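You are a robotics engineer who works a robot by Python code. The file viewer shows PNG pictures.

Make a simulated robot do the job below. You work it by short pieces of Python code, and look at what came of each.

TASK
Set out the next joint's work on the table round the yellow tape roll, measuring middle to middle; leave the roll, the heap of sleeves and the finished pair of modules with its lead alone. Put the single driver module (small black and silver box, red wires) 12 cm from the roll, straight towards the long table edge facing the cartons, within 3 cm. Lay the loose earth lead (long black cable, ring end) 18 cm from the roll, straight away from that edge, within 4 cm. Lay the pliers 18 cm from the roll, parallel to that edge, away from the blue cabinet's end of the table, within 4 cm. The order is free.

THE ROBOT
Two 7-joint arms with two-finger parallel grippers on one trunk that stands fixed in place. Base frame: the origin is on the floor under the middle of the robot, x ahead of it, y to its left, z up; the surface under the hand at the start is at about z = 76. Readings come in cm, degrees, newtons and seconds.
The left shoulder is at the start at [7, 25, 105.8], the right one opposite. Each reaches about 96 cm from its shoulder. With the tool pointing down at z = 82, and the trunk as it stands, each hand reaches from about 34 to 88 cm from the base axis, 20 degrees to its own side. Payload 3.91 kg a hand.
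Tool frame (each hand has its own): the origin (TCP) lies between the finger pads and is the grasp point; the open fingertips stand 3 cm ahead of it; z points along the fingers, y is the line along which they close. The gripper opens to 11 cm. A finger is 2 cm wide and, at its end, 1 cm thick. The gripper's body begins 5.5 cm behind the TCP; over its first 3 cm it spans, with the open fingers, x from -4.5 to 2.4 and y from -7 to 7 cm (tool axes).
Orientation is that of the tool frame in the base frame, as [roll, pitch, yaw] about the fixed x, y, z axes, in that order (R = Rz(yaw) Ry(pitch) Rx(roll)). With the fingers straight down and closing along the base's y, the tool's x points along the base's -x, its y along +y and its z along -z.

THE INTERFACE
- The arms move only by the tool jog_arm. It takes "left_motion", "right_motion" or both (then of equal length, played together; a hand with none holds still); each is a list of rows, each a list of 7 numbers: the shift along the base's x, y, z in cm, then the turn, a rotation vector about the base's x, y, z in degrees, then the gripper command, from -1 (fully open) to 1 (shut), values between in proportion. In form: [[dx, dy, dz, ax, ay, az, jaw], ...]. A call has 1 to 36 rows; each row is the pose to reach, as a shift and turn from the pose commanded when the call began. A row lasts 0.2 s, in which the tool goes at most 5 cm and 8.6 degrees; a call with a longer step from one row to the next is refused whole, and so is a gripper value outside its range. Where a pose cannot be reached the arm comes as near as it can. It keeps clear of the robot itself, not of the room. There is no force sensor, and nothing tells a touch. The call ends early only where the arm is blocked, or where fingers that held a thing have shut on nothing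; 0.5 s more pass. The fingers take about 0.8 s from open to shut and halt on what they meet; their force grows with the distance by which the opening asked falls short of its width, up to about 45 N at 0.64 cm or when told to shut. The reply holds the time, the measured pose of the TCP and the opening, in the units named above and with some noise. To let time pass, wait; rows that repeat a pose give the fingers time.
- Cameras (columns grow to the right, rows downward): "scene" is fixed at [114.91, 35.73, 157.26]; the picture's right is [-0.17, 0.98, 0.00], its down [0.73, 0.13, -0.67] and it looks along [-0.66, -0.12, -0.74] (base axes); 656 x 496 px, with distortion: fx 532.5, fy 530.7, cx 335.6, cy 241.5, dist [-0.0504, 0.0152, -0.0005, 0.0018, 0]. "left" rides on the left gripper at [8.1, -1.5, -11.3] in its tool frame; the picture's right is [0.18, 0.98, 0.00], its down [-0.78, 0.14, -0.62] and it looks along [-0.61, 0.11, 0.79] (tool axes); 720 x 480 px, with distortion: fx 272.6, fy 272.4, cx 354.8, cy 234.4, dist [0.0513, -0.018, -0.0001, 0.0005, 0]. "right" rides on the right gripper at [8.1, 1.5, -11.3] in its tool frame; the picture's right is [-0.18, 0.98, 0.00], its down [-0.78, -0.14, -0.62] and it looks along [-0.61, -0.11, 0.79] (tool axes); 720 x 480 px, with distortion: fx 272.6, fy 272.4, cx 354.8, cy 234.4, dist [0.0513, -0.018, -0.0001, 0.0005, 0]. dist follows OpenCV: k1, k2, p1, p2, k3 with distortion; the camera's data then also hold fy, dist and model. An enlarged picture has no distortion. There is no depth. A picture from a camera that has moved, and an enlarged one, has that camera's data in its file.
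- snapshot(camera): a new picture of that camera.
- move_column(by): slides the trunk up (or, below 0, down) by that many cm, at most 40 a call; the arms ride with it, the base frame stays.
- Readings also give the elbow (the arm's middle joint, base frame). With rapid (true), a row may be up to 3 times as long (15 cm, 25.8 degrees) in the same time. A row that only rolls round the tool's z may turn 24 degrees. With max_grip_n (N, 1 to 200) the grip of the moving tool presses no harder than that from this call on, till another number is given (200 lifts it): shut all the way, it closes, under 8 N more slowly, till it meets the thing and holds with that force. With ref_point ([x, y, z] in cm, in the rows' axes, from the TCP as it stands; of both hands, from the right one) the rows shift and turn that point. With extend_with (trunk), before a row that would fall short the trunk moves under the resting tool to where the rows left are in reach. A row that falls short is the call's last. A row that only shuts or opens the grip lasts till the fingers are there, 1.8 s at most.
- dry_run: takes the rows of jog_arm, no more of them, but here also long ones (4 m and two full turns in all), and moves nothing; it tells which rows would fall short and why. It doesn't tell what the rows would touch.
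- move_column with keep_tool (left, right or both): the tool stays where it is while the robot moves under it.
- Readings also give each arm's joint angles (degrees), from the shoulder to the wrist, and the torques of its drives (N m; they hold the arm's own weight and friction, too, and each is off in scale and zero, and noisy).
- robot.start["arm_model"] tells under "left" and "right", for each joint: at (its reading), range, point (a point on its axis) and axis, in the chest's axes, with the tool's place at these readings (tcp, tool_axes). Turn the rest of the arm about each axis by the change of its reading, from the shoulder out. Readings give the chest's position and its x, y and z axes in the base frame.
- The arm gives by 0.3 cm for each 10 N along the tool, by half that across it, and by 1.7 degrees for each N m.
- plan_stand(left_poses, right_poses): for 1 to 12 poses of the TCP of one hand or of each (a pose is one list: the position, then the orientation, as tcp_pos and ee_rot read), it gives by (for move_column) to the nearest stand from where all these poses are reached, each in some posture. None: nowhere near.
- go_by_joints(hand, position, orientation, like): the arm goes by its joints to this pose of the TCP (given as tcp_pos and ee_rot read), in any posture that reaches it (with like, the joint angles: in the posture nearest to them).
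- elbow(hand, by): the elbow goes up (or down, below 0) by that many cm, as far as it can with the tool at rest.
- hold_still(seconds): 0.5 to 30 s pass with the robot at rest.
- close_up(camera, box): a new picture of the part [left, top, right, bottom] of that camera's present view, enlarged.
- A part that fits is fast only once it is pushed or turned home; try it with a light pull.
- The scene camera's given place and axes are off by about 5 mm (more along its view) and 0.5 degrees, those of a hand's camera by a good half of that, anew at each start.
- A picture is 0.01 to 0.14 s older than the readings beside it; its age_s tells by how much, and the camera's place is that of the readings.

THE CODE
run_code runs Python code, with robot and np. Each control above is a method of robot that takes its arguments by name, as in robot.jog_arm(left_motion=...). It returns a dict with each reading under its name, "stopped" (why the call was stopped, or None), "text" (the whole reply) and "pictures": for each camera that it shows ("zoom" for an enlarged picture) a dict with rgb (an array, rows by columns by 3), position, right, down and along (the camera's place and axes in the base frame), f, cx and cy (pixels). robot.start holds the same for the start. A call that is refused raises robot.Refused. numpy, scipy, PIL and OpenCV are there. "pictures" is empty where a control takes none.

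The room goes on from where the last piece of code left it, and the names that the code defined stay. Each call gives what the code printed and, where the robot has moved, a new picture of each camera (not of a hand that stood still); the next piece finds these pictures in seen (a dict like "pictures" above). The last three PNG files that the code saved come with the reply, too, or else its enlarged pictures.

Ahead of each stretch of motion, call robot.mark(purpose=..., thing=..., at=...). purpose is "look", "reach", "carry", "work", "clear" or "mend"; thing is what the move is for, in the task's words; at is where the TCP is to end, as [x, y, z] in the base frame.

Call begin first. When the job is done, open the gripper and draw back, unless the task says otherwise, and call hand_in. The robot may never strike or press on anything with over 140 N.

Request:
begin()

```text
The code runs in /workdir/runs/start0.
time_s: 0.0
left_tcp_pos: [49.91, 48.99, 104.23]
left_ee_rot: [-179.9, -0.1, -179.9]
left_grip_width: 11.03
left_joint angles: [94.8, 74.5, -68.3, 101.6, 96.9, -115.3, 28.9]
left_joint torques: [13.62, -0.38, 9.17, -1.78, 0.17, -0.09, -0.05]
left_elbow: [19.49, 63.07, 107.21]
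right_tcp_pos: [57.71, 0.35, 106.91]
right_ee_rot: [-179.9, -0.1, -179.9]
right_grip_width: 10.99
right_joint angles: [99.6, 13.4, -72.4, 84.2, -82.3, 110.4, -106.4]
right_joint torques: [26.31, 0.12, 10.0, 2.11, 0.11, 0.05, 0.51]
right_elbow: [45.77, -32.59, 112.9]
trunk travel left (down, up): [-49.3, 44.7]
chest position: [0.48, 0.26, 105.71]
chest axes: [[1.0, 0.0004, -0.0038], [-0.0004, 1.0, -0.0017], [0.0038, 0.0017, 1.0]]
at 0 s; pictures: scene, right, left
```

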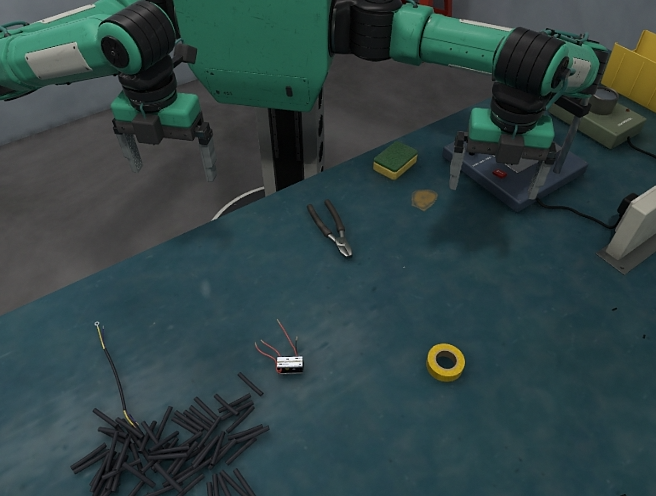

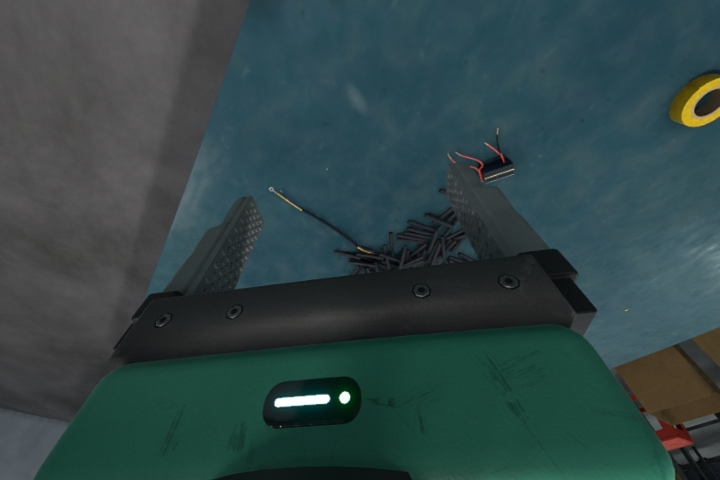

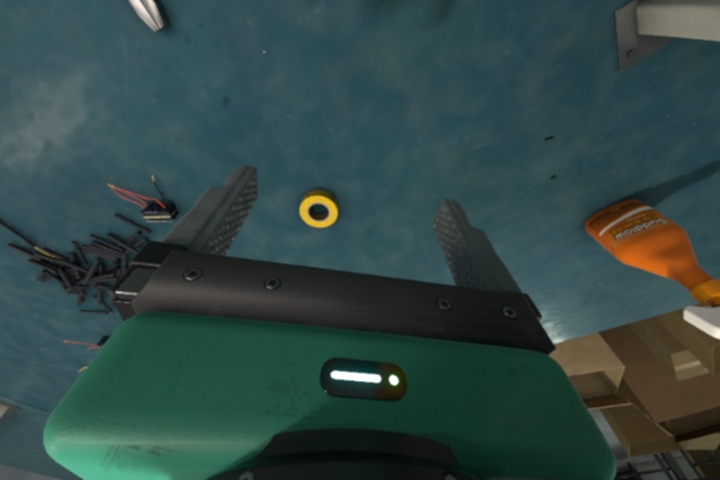

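```python
s=robot.start
print(s.keys())
for k,v in s['pictures'].items():
    print(k,{a:(b if a!='rgb' else b.shape) for a,b in v.items()})
print(s['arm_model'])
from PIL import Image
for k,v in s['pictures'].items():
    Image.fromarray(v['rgb']).resize((v['rgb'].shape[1]*2,v['rgb'].shape[0]*2),Image.LANCZOS).save(f'start_{k}.png')
```

```text
dict_keys(['stopped', 'text', 'time_s', 'left_tcp_pos', 'left_ee_rot', 'left_grip_width', 'left_joint angles', 'left_joint torques', 'left_elbow', 'right_tcp_pos', 'right_ee_rot', 'right_grip_width', 'right_joint angles', 'right_joint torques', 'right_elbow', 'trunk travel left (down, up)', 'chest position', 'chest axes', 'pictures', 'arm_model'])
scene {'position': array([114.91,  35.73, 157.26]), 'right': array([-0.1728,  0.985 ,  0.    ]), 'down': array([ 0.7325,  0.1285, -0.6686]), 'along': array([-0.6585, -0.1155, -0.7436]), 'f': 532.5, 'cx': 335.6, 'cy': 241.5, 'fy': 530.7, 'dist': array([-0.0504,  0.0152, -0.0005,  0.0018,  0.    ]), 'model': 'radial', 'age_s': 0.031, 'rgb': (496, 656, 3)}
right {'position': array([ 49.88,   1.95, 118.21]), 'right': array([ 0.1759,  0.9844, -0.0017]), 'down': array([ 0.7759, -0.1375,  0.6156]), 'along': array([ 0.6058, -0.1096, -0.788 ]), 'f': 272.6, 'cx': 354.8, 'cy': 234.4, 'fy': 272.4, 'dist': array([ 0.0513, -0.018 , -0.0001,  0.0005,  0.    ]), 'model': 'radial', 'age_s': 0.049, 'rgb': (480, 720, 3)}
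left {'position': array([ 41.87,  47.48, 115.63]), 'right': array([-0.1807,  0.9835, -0.001 ]), 'down': array([0.7749, 0.143 , 0.6156]), 'along': array([ 0.6057,  0.1104, -0.788 ]), 'f': 272.6, 'cx': 354.8, 'cy': 234.4, 'fy': 272.4, 'dist': array([ 0.0513, -0.018 , -0.0001,  0.0005,  0.    ]), 'model': 'radial', 'age_s': 0.027, 'rgb': (480, 720, 3)}
{'left': {'at': [94.75, 74.5, -68.32, 101.56, 96.89, -115.28, 28.86], 'range': [[-66.0, 170.0], [-23.0, 147.0], [-147.0, 147.0], [2.0, 144.0], [-164.0, 164.0], [-115.0, 115.0], [-172.0, 172.0]], 'point': [[6.6, 17.26, 0.09], [6.6, 24.82, 0.1], [9.8, 36.38, 0.4], [18.97, 62.86, 1.98], [29.18, 59.48, 7.31], [49.04, 48.48, 18.16], [49.08, 48.5, 12.66]], 'axis': [[0.0, -1.0, -0.0017], [-0.0866, -0.0017, 0.9962], [-0.2662, -0.9636, -0.0248], [0.4351, -0.0972, -0.8951], [-0.7894, 0.4371, -0.4311], [-0.4822, -0.8761, -0.0053], [-0.0065, -0.0025, 1.0]], 'slides': [False, False, False, False, False, False, False], 'tcp': [49.17, 48.53, -0.84], 'tool_axes': [[-1.0, -0.0006, -0.0065], [-0.0006, 1.0, 0.0025], [0.0065, 0.0025, -1.0]]}, 'right': {'at': [99.64, 13.45, -72.39, 84.22, -82.28, 110.41, -106.43], 'range': [[-66.0, 170.0], [-23.0, 147.0], [-147.0, 147.0], [2.0, 144.0], [-164.0, 164.0], [-115.0, 115.0], [-172.0, 172.0]], 'point': [[6.6, -17.62, 0.03], [6.6, -25.18, 0.02], [18.1, -27.97, 2.01], [45.26, -32.64, 7.34], [50.24, -22.65, 11.77], [56.84, -0.05, 20.64], [56.88, -0.04, 15.14]], 'axis': [[0.0, -1.0, -0.0017], [0.1712, 0.0017, -0.9852], [0.9582, -0.2328, 0.1661], [-0.2325, -0.2958, 0.9265], [0.2623, 0.8983, 0.3526], [-0.9593, 0.2823, -0.0056], [0.0065, 0.0024, -1.0]], 'slides': [False, False, False, False, False, False, False], 'tcp': [56.96, -0.01, 1.64], 'tool_axes': [[-1.0, -0.0006, -0.0065], [-0.0007, 1.0, 0.0024], [0.0065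, 0.0024, -1.0]]}}
at 0 s; pictures: start_scene.png, start_right.png, start_left.png
```

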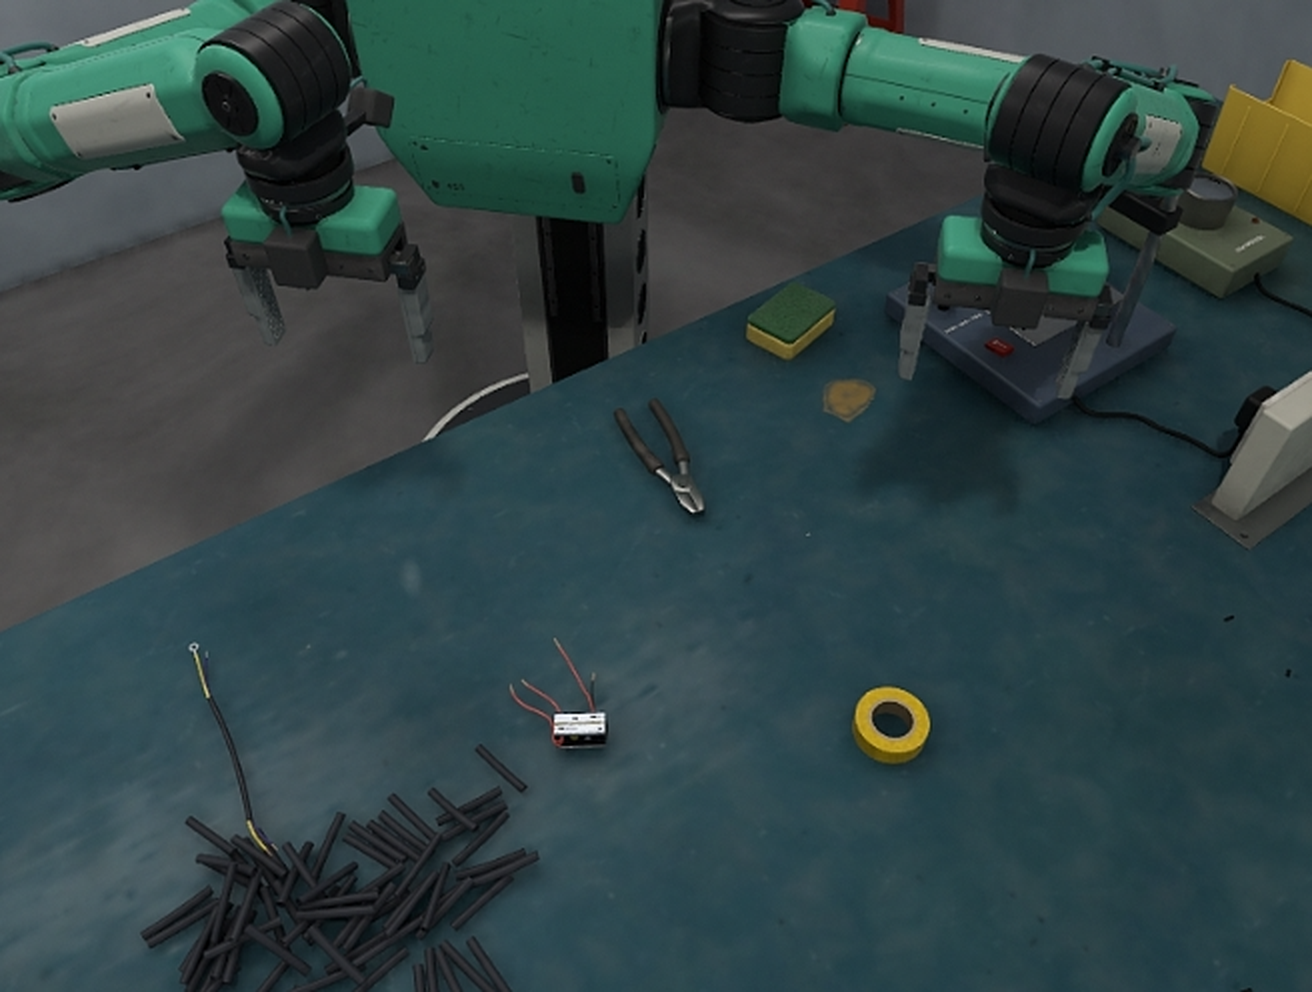

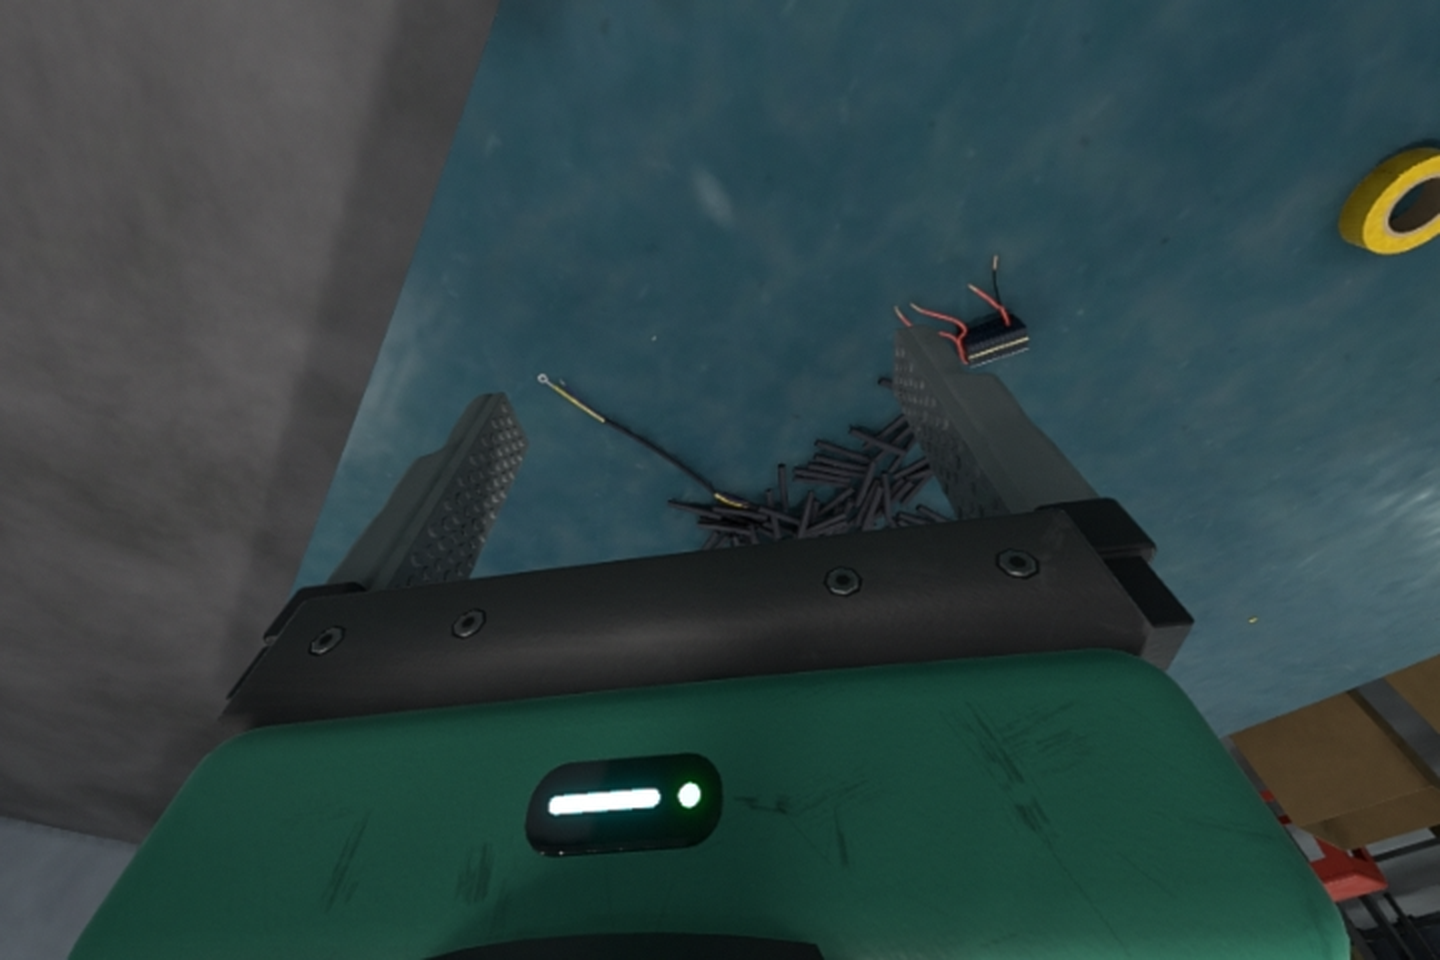

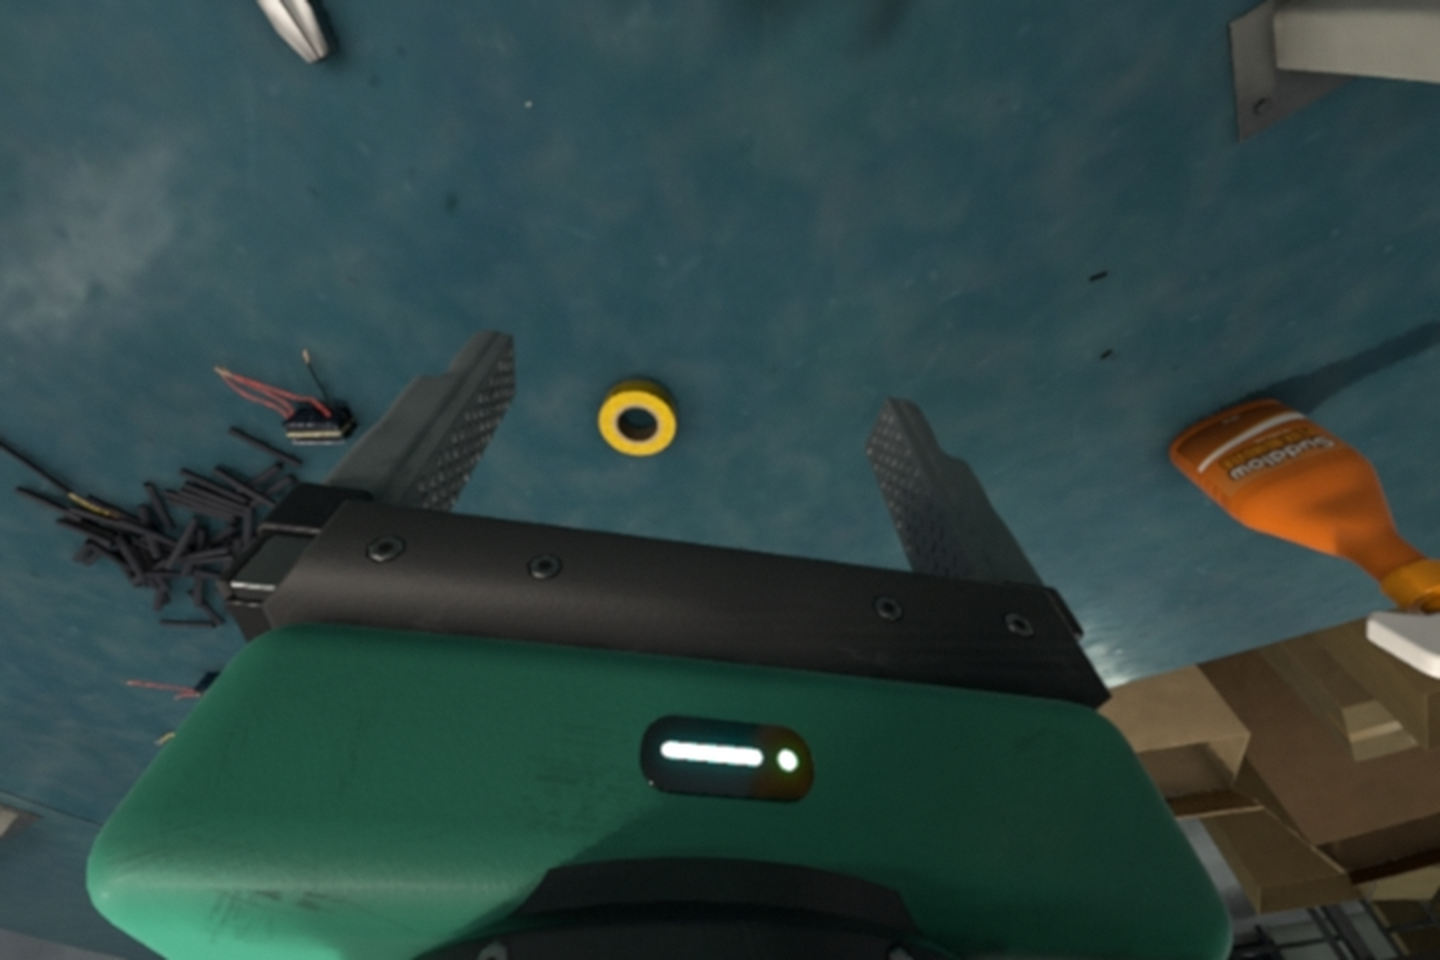

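```python
import cv2
from scipy.spatial.transform import Rotation as Rot
def Kd(p):
    K=np.array([[p['f'],0,p['cx']],[0,p.get('fy',p['f']),p['cy']],[0,0,1.]])
    d=np.array(p.get('dist',np.zeros(5)),float) if p.get('dist') is not None else np.zeros(5)
    return K,d
def Rc(p): return np.stack([p['right'],p['down'],p['along']],1)
def ray(p,u,v):
    K,d=Kd(p)
    x=cv2.undistortPointsIter(np.array([[[u,v]]],float),K,d,None,None,(cv2.TERM_CRITERIA_COUNT|cv2.TERM_CRITERIA_EPS,100,1e-9))[0,0]
    r=Rc(p)@np.array([x[0],x[1],1.]); return r/np.linalg.norm(r)
def hit(p,u,v,z=76):
    r=ray(p,u,v); o=np.array(p['position']); return o+r*(z-o[2])/r[2]
def proj(p,P):
    K,d=Kd(p); P=np.atleast_2d(np.array(P,float))
    q=(P-p['position'])@Rc(p)
    return cv2.projectPoints(q,np.zeros(3),np.zeros(3),K,d)[0][:,0]
def tri(obs):
    A=np.zeros((3,3));b=np.zeros(3)
    for p,u,v in obs:
        r=ray(p,u,v);M=np.eye(3)-np.outer(r,r);A+=M;b+=M@p['position']
    X=np.linalg.solve(A,b)
    res=[np.linalg.norm(np.cross(X-p['position'],ray(p,u,v))) for p,u,v in obs]
    return X.round(2),np.round(res,2)
def ortho(p,x0,x1,y0,y1,z=76,s=8):
    # image: up=+x, left=+y
    xs=np.arange(x1,x0,-1/s);ys=np.arange(y1,y0,-1/s)
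    X,Y=np.meshgrid(xs,ys,indexing='ij')
    P=np.stack([X,Y,np.full_like(X,z)],-1).reshape(-1,3)
    q=(P-p['position'])@Rc(p)
    K,d=Kd(p)
    a=q[:,0]/q[:,2];b=q[:,1]/q[:,2];r2=a*a+b*b
    f=1+d[0]*r2+d[1]*r2*r2
    u=K[0,0]*(a*f+2*d[2]*a*b+d[3]*(r2+2*a*a))+K[0,2]
    v=K[1,1]*(b*f+d[2]*(r2+2*b*b)+2*d[3]*a*b)+K[1,2]
    bad=(q[:,2]<=0)|(r2>3.2)
    u[bad]=-10;v[bad]=-10
    im=cv2.remap(p['rgb'],u.reshape(X.shape).astype('f4'),v.reshape(X.shape).astype('f4'),cv2.INTER_CUBIC)
    return im
def grid(im,x0,x1,y0,y1,s,step=10):
    im=im.copy()
    for x in range(int(np.ceil(x0/step)*step),int(x1)+1,step):
        r=int((x1-x)*s); cv2.line(im,(0,r),(im.shape[1],r),(255,255,255),1) if False else None
        for y in range(int(np.ceil(y0/step)*step),int(y1)+1,step):
            c=int((y1-y)*s); cv2.drawMarker(im,(c,r),(255,255,0),cv2.MARKER_CROSS,7,1)
        cv2.putText(im,f'x{x}',(2,r+4),0,0.45,(255,255,255),1)
    for y in range(int(np.ceil(y0/step)*step),int(y1)+1,step):
        c=int((y1-y)*s); cv2.putText(im,f'y{y}',(c-12,12),0,0.45,(255,255,255),1)
    return im
P0=robot.start['pictures'];S=P0['scene'];R0=P0['right'];L0=P0['left']
print('roll',tri([(S,445.7,360.5),(L0,318.7,211.5)]))
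print('ring',tri([(S,97,324),(R0,271.5,189.3)]))
print('module',tri([(S,290,361),(R0,499,174.5),(L0,158,218)]))
print('speck',tri([(S,404,267.3),(L0,264,52)]))
print('speck',tri([(S,614.3,309.3),(L0,549,138)]))
print('near edge scene',[hit(S,*q).round(1) for q in [(0,315),(212,220.5),(322,172),(470,107)]])
print('near edge right',[hit(R0,*q).round(1) for q in [(249,0),(200,148),(150,287)]])
print('far edge right',[hit(R0,*q).round(1) for q in [(614,368),(719,328)]])
print('far edge left',[hit(L0,*q).round(1) for q in [(556,343),(600,331),(683,310)]])
for k,p in P0.items():
    Image.fromarray(grid(ortho(p,-10,150,-60,130,s=6),-10,150,-60,130,6)).save(f'o_{k}.png')
```

```text
roll (array([67.61, 46.14, 77.38]), array([0.11, 0.11]))
ring (array([ 70.22, -16.52,  75.6 ]), array([0.04, 0.04]))
module (array([72.81, 20.66, 78.45]), array([0.02, 0.09, 0.1 ]))
speck (array([47.15, 37.43, 75.8 ]), array([0.12, 0.12]))
speck (array([50.39, 77.31, 75.5 ]), array([0.01, 0.01]))
near edge scene [array([ 72. , -35.3,  76. ]), array([41.6, -3.9, 76. ]), array([22. , 16.2, 76. ]), array([-11.1,  50.1,  76. ])]
near edge right [array([46.4, -9.9, 76. ]), array([ 61.3, -24.6,  76. ]), array([ 89.1, -52.1,  76. ])]
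far edge right [array([146.1,  63.8,  76. ]), array([128.4,  82.2,  76. ])]
far edge left [array([ 97.9, 110.4,  76. ]), array([ 90.9, 117.3,  76. ]), array([ 80.2, 129.3,  76. ])]
at 0 s; pictures: o_scene.png, o_right.png, o_left.png
```

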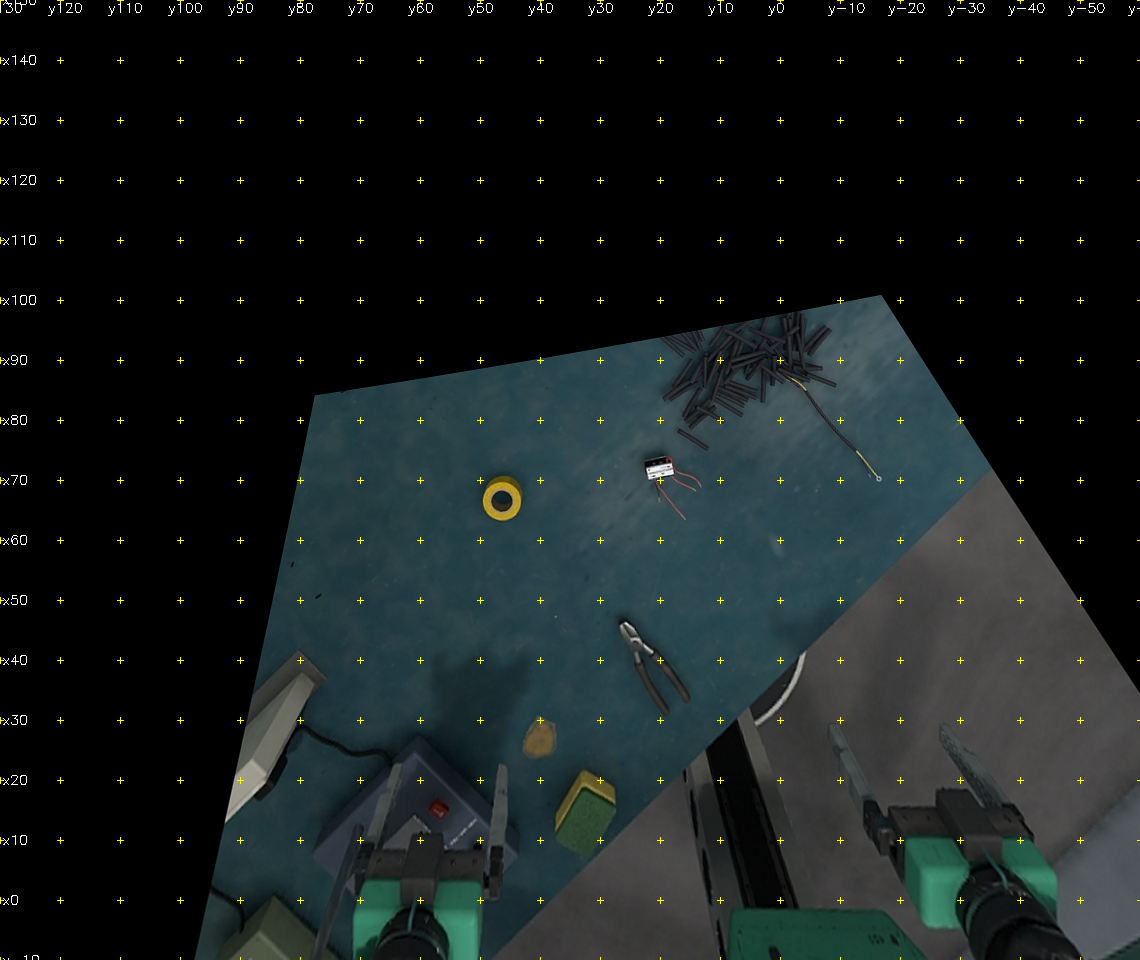

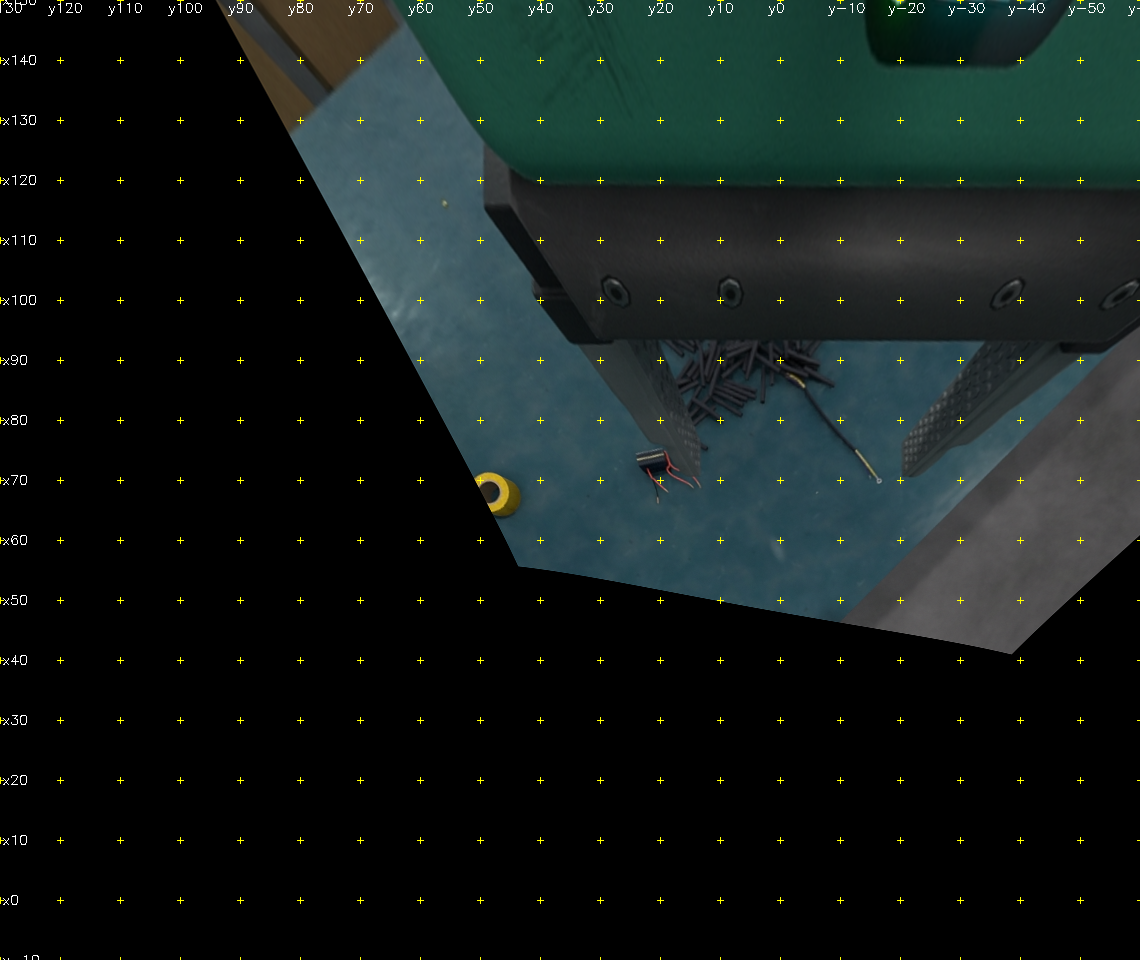

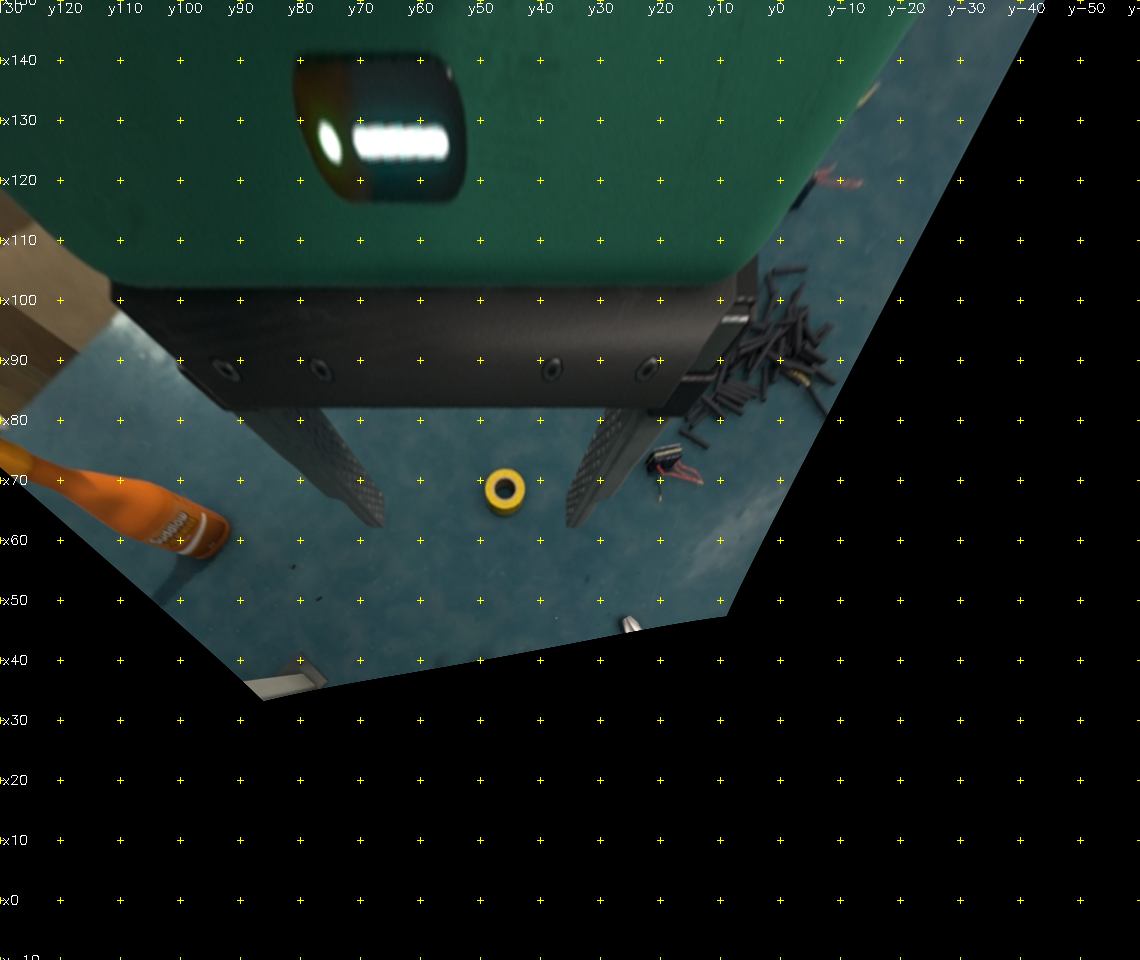

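```python
def cu(cam,box,name=None):
    r=robot.close_up(camera=cam,box=box); p=r['pictures']['zoom']
    if name: Image.fromarray(p['rgb']).save(name)
    return p
z1=cu('scene',[400,0,656,190],'a.png'); print({a:(b if a!='rgb' else b.shape) for a,b in z1.items()})
z2=cu('left',[0,330,200,480],'b.png')
z3=cu('right',[0,330,200,480],'c.png')
```

```text
{'position': array([114.91,  35.73, 157.26]), 'right': array([-0.1728,  0.985 ,  0.    ]), 'down': array([ 0.7325,  0.1285, -0.6686]), 'along': array([-0.6585, -0.1155, -0.7436]), 'f': 1330.5, 'cx': -161.1, 'cy': 624.6, 'age_s': 0.031, 'rgb': (502, 656, 3)}
at 0 s; pictures: a.png, b.png, c.png
```

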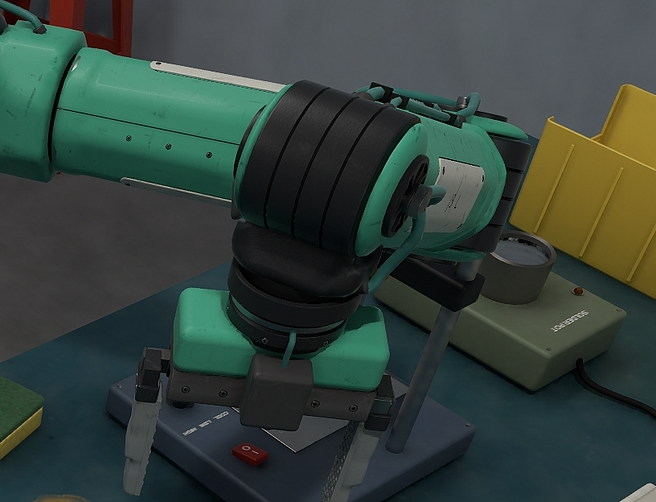

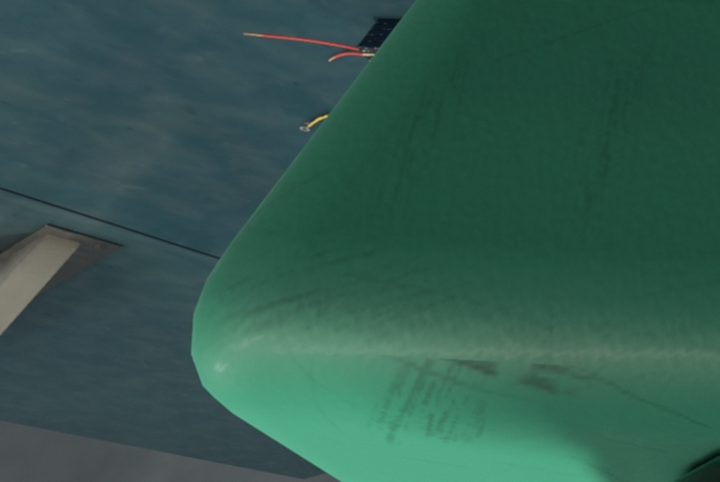

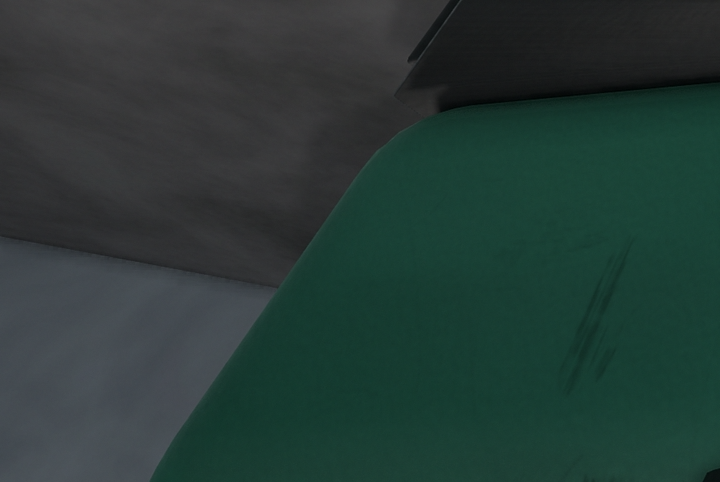

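```python
zl=cu('scene',[50,310,230,446],'a.png')
zm=cu('scene',[230,305,340,388],'b.png')
zp=cu('scene',[275,188,385,271],'c.png')
```

```text
at 0 s; pictures: a.png, b.png, c.png
```

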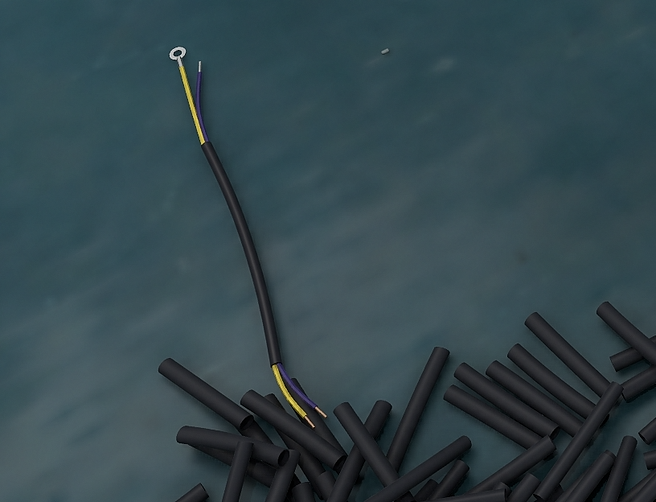

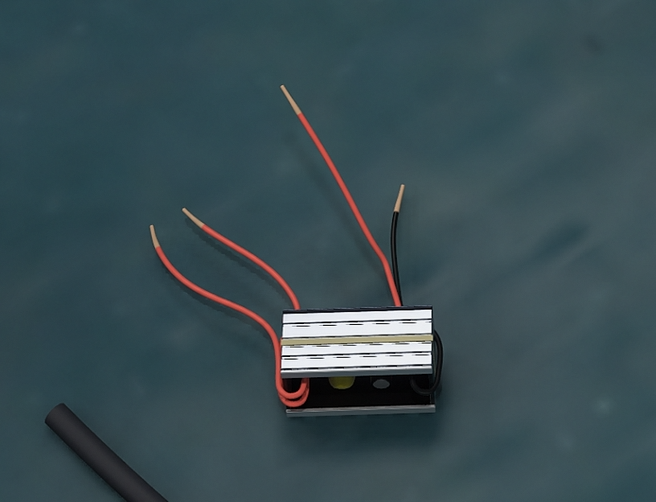

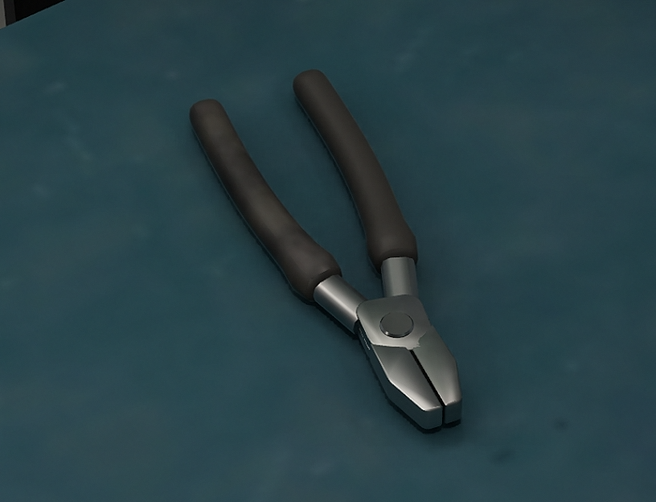

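```python
zlr=cu('right',[260,175,410,275],'a.png')
zmr=cu('right',[425,115,545,195],'b.png')
zml=cu('left',[85,160,205,240],'c.png')
```

```text
at 0 s; pictures: a.png, b.png, c.png
```

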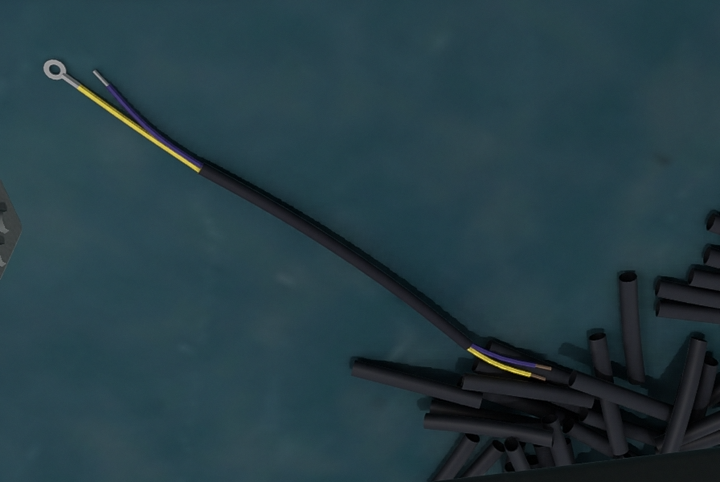

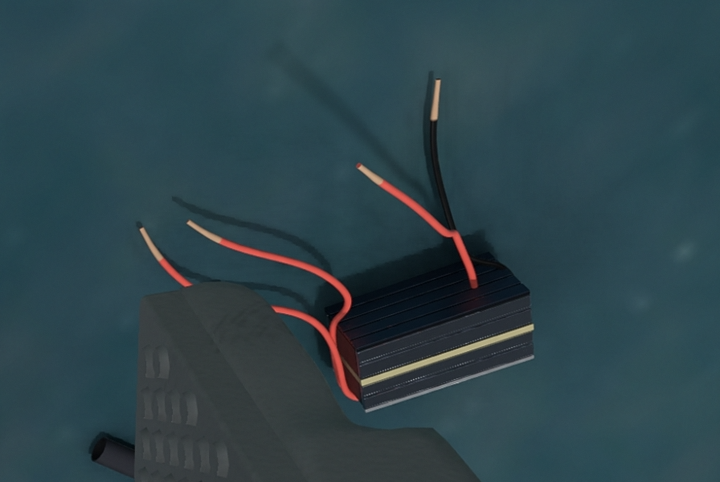

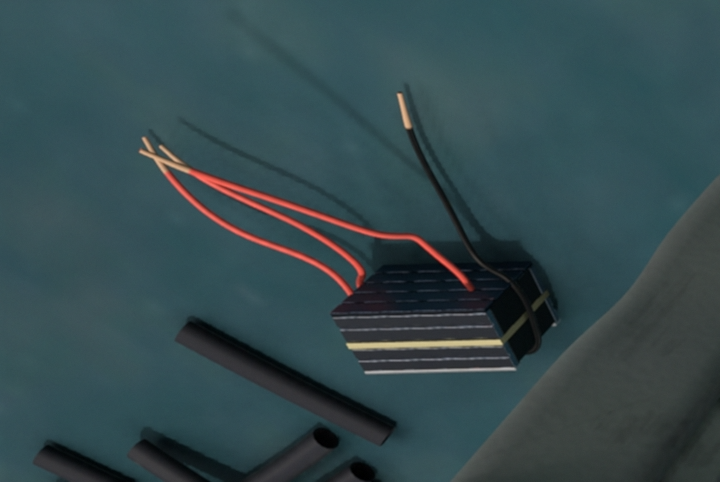

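```python
print('ring',tri([(zl,177.5,53),(zlr,54.5,69.5)]))
print('purple tip',tri([(zl,200,62),(zlr,95,70)]))
print('sheath a',tri([(zl,206,143),(zlr,201,169)]))
print('sheath b',tri([(zl,276,364),(zlr,470,347)]))
print('yel tip',tri([(zl,313,428),(zlr,545,379)]))
print('pur tip',tri([(zl,326,416),(zlr,551,368)]))
print('speck',tri([(zl,385,51),(R0,327,169.3)]))
for u,v in [(222,178),(238,217),(252,258),(263,298),(270,335)]:
    print(hit(zl,u,v,76.1).round(2), proj(zlr,hit(zl,u,v,76.1)).round(), proj(zlr,hit(zl,u,v,76.6)).round())
print('mod top corners')
mc=[tri([(zm,283,312),(zmr,357,350),(zml,331,315)]),
tri([(zm,432,307),(zmr,530,293),(zml,487,311)]),
tri([(zm,433,370),(zmr,534,358),(zml,517,371)]),
tri([(zm,281,375),(zmr,365,412),(zml,365,374)])]
for m in mc: print(m)
print('bottom',tri([(zm,436,411),(zml,558,323)]))
print('wires',tri([(zm,282,86),(zmr,358,165),(zml,140,151)]),tri([(zm,403,185),(zmr,438,80),(zml,400,93)]),tri([(zm,184,209),(zmr,188,222),(zml,161,147)]),tri([(zm,152,226),(zmr,141,227),(zml,144,138)]))
print('pliers',[hit(zp,u,v,76.6).round(1) for u,v in [(205,103),(309,73),(396,324),(442,420),(310,270),(392,243),(283,272),(416,240)]])
zr=cu('scene',[400,325,492,395],'a.png');zrl=cu('left',[260,170,380,250],'b.png');zrr=cu('right',[600,50,720,130],'c.png')
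```

```text
ring (array([ 70.16, -16.52,  75.71]), array([0.02, 0.02]))
purple tip (array([ 70.46, -15.11,  75.69]), array([0.01, 0.01]))
sheath a (array([ 75. , -12.4,  76.1]), array([0., 0.]))
sheath b (array([85.21, -3.8 , 76.54]), array([0.02, 0.02]))
yel tip (array([87.64, -0.97, 76.43]), array([0.03, 0.03]))
pur tip (array([87.04, -0.63, 76.45]), array([0.02, 0.02]))
speck (array([68.21, -6.08, 75.71]), array([0.02, 0.02]))
[ 76.67 -10.74  76.1 ] [[255. 198.]] [[262. 210.]]
[78.49 -9.04 76.1 ] [[309. 230.]] [[317. 241.]]
[80.37 -7.43 76.1 ] [[360. 262.]] [[367. 273.]]
[82.16 -6.03 76.1 ] [[403. 292.]] [[410. 302.]]
[83.8  -4.92 76.1 ] [[437. 318.]] [[444. 329.]]
mod top corners
(array([72.25, 18.32, 78.31]), array([0.08, 0.11, 0.1 ]))
(array([71.37, 22.45, 78.33]), array([0.09, 0.12, 0.09]))
(array([73.28, 22.86, 78.34]), array([0.11, 0.12, 0.13]))
(array([74.15, 18.72, 78.3 ]), array([0.11, 0.11, 0.13]))
bottom (array([73.35, 22.77, 75.98]), array([0.1, 0.1]))
wires (array([66.3 , 16.97, 80.52]), array([0.09, 0.13, 0.12])) (array([66.33, 20.36, 76.21]), array([0.11, 0.16, 0.11])) (array([68.66, 14.3 , 76.83]), array([0.07, 0.13, 0.11])) (array([68.95, 13.32, 76.08]), array([0.08, 0.16, 0.13]))
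pliers [array([33.9, 15.7, 76.6]), array([31.7, 19.2, 76.6]), array([43.3, 24.4, 76.6]), array([47.3, 26.6, 76.6]), array([41.4, 21. , 76.6]), array([39.6, 23.6, 76.6]), array([41.6, 20.1, 76.6]), array([39.3, 24.4, 76.6])]
at 0 s; pictures: a.png, b.png, c.png
```

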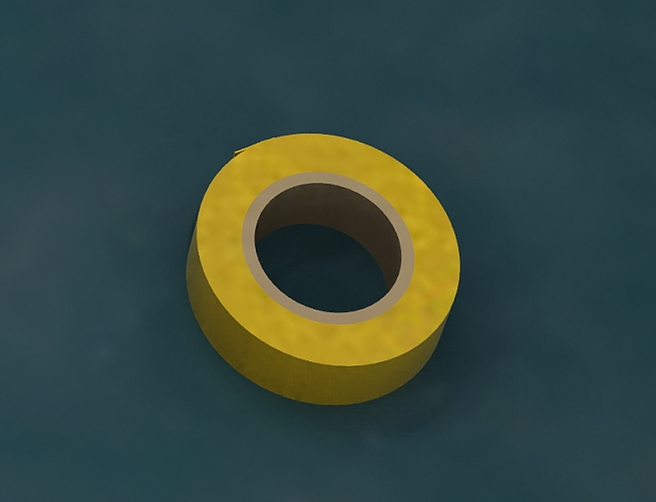

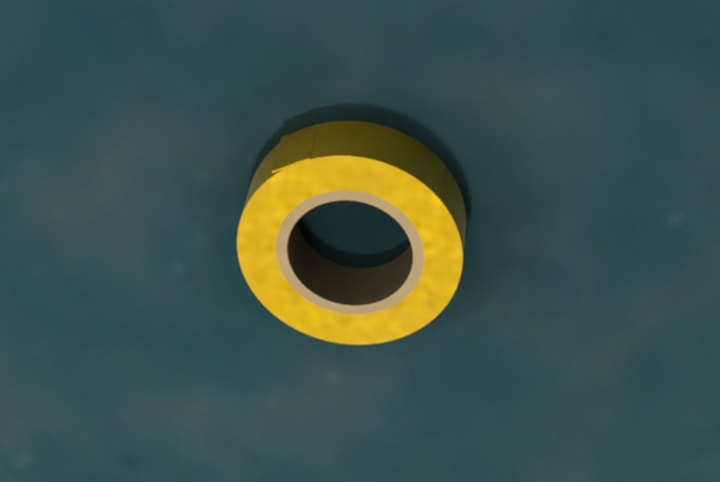

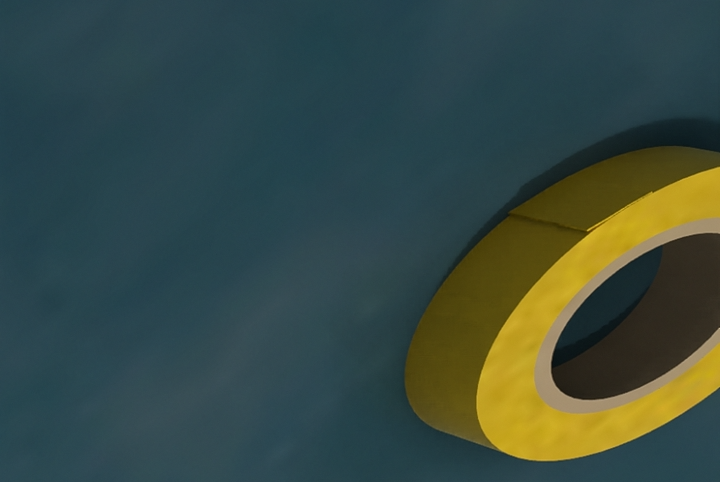

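```python
ZT=75.7
print(tri([(zr,328,247),(zrl,350,252)]))
roll=tri([(zr,328,247),(zrl,350,252)])[0][:2]
E=np.array([hit(S,*q,z=ZT)[:2] for q in [(0,315),(212,220.5),(322,172),(470,107)]]+[hit(R0,*q,z=ZT)[:2] for q in [(249,0),(200,148),(150,287)]])
t=np.linalg.svd(E-E.mean(0))[2][0]; t*=np.sign(t[0]); n=np.array([-t[1],t[0]])
print('t',t,'n',n,np.degrees(np.arctan2(n[1],n[0])),(E@n).round(2))
Tm=roll+12*n;Tl=roll-18*n
print(Tm,Tl,roll+18*t,roll-18*t)
RD=Rot.from_matrix(np.diag([-1.,1,-1]))
def down(yaw): return Rot.from_euler('z',yaw,degrees=True)*RD
def eul(R): return R.as_euler('xyz',degrees=True).round(2).tolist()
def jaw(w): return float(np.clip(1-2*w/11,-1,1))
cmd={h:dict(p=np.array(robot.start[h+'_tcp_pos'],float),R=Rot.from_euler('xyz',robot.start[h+'_ee_rot'],degrees=True),j=-1.) for h in('left','right')}
def row(h,p,R,j):
    c=cmd[h]; return [*(np.array(p,float)-c['p']).round(3).tolist(),*(R*c['R'].inv()).as_rotvec(degrees=True).round(3).tolist(),float(j)]
mod=np.mean([m[0] for m in mc],0);print(mod)
print(robot.dry_run(left_motion=[row('left',[mod[0],mod[1],88],down(12),0),row('left',[mod[0],mod[1],79.3],down(12),0),row('left',[mod[0],mod[1],88],down(12),0),row('left',[*Tm,88],down(44),0),row('left',[*Tm,79.3],down(44),0)])['text'])
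print(robot.plan_stand(left_poses=[[*Tm,79.3,*eul(down(44))],[*(roll+18*t),79,*eul(down(-46))],[41,22.7,79,*eul(down(32))]],right_poses=[[79,-8.7,78.8,*eul(down(41))],[*Tl,78.8,*eul(down(41))]]))
a=cu('left',[560,330,720,480],'a.png');b=cu('right',[600,330,720,480],'b.png');c=cu('scene',[0,0,240,180],'c.png')
```

```text
(array([67.55, 46.16, 77.6 ]), array([0.13, 0.13]))
t [ 0.69952078 -0.71461226] n [0.71461226 0.69952078] 44.388568455263396 [26.45 26.64 26.76 26.84 26.11 26.53 27.14]
[76.12534713 54.55424932] [54.6869793  33.56862603] [80.14137397 33.2969793 ] [54.95862603 59.0230207 ]
[72.7625 20.5875 78.32  ]
every row is in reach
{'stopped': None, 'text': 'by: None', 'by': None, 'pictures': {}}
at 0 s; pictures: scene, a.png, b.png, c.png
```

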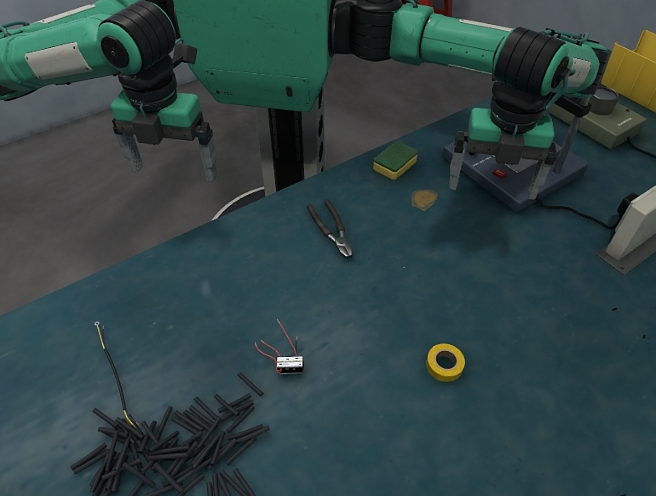

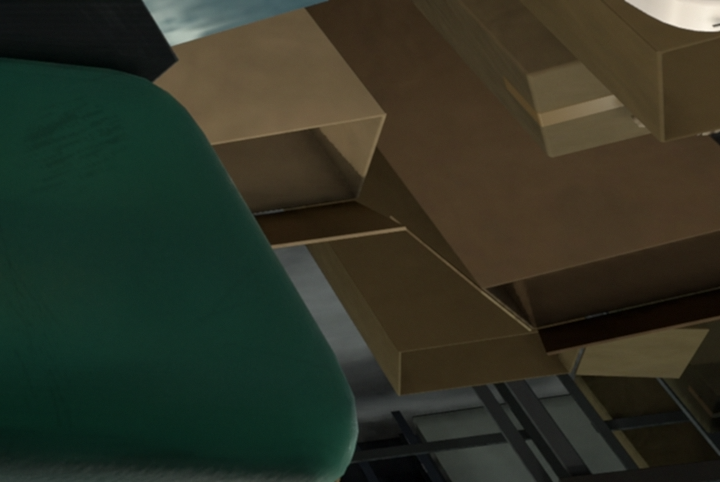

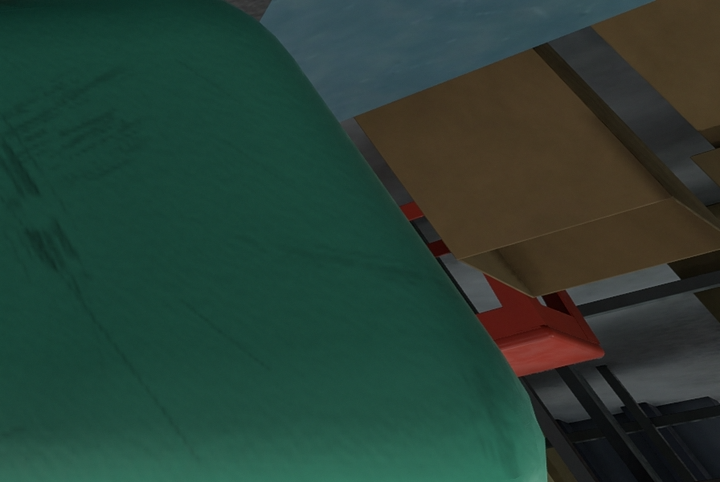

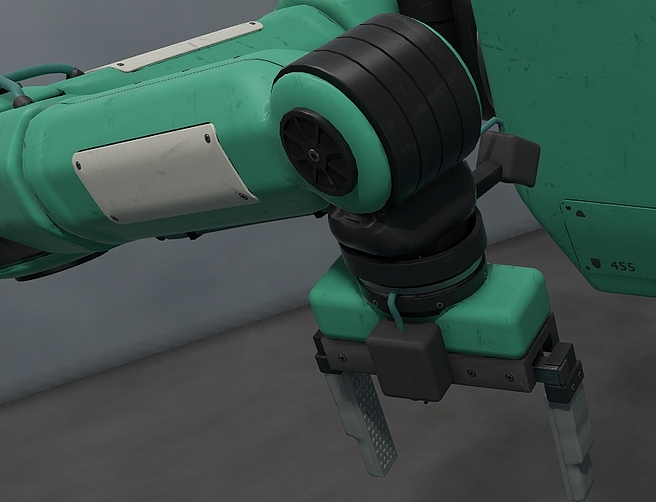

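```python
for nm,p in [('Tm',[*Tm,79.3,*eul(down(44))]),('Tp',[*(roll+18*t),79,*eul(down(-46))]),('pl',[41,22.7,79,*eul(down(32))])]:
    print(nm,robot.plan_stand(left_poses=[p])['text'])
for nm,p in [('lead',[79,-8.7,78.8,*eul(down(41))]),('Tl',[*Tl,78.8,*eul(down(41))]),('Tl-46',[*Tl,78.8,*eul(down(-46))]),('Tl134',[*Tl,78.8,*eul(down(134))])]:
    print(nm,'R',robot.plan_stand(right_poses=[p])['text'],'L',robot.plan_stand(left_poses=[p])['text'])
print(robot.dry_run(right_motion=[row('right',[79,-8.7,88],down(41),0),row('right',[79,-8.7,78.8],down(41),0),row('right',[79,-8.7,90],down(41),0),row('right',[*Tl,90],down(41),0),row('right',[*Tl,78.8],down(41),0)])['text'])
print(robot.dry_run(left_motion=[row('left',[41,22.7,90],down(32),0),row('left',[41,22.7,79],down(32),0),row('left',[41,22.7,88],down(32),0),row('left',[*(roll+18*t),88],down(-46),0),row('left',[*(roll+18*t),79],down(-46),0)])['text'])
```

```text
Tm by: None
Tp by: None
pl by: 0.0
lead R by: None L by: None
Tl R by: None L by: 0.0
Tl-46 R by: None L by: 0.0
Tl134 R by: None L by: 0.0
right hand would fall short: row 1, 2, 3, 4, 5 (row 1: joint 7 at its end (1 is at the shoulder); short by 4.8 cm and 7.0 degrees; no clear posture reaches the last pose from here; it does with the tool turned by [30.0, -2.0, 0.0] degrees about the base axes; with extend_with the robot looks for a place from which the rows are in reach)
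every row is in reach
at 0 s; pictures: scene
```

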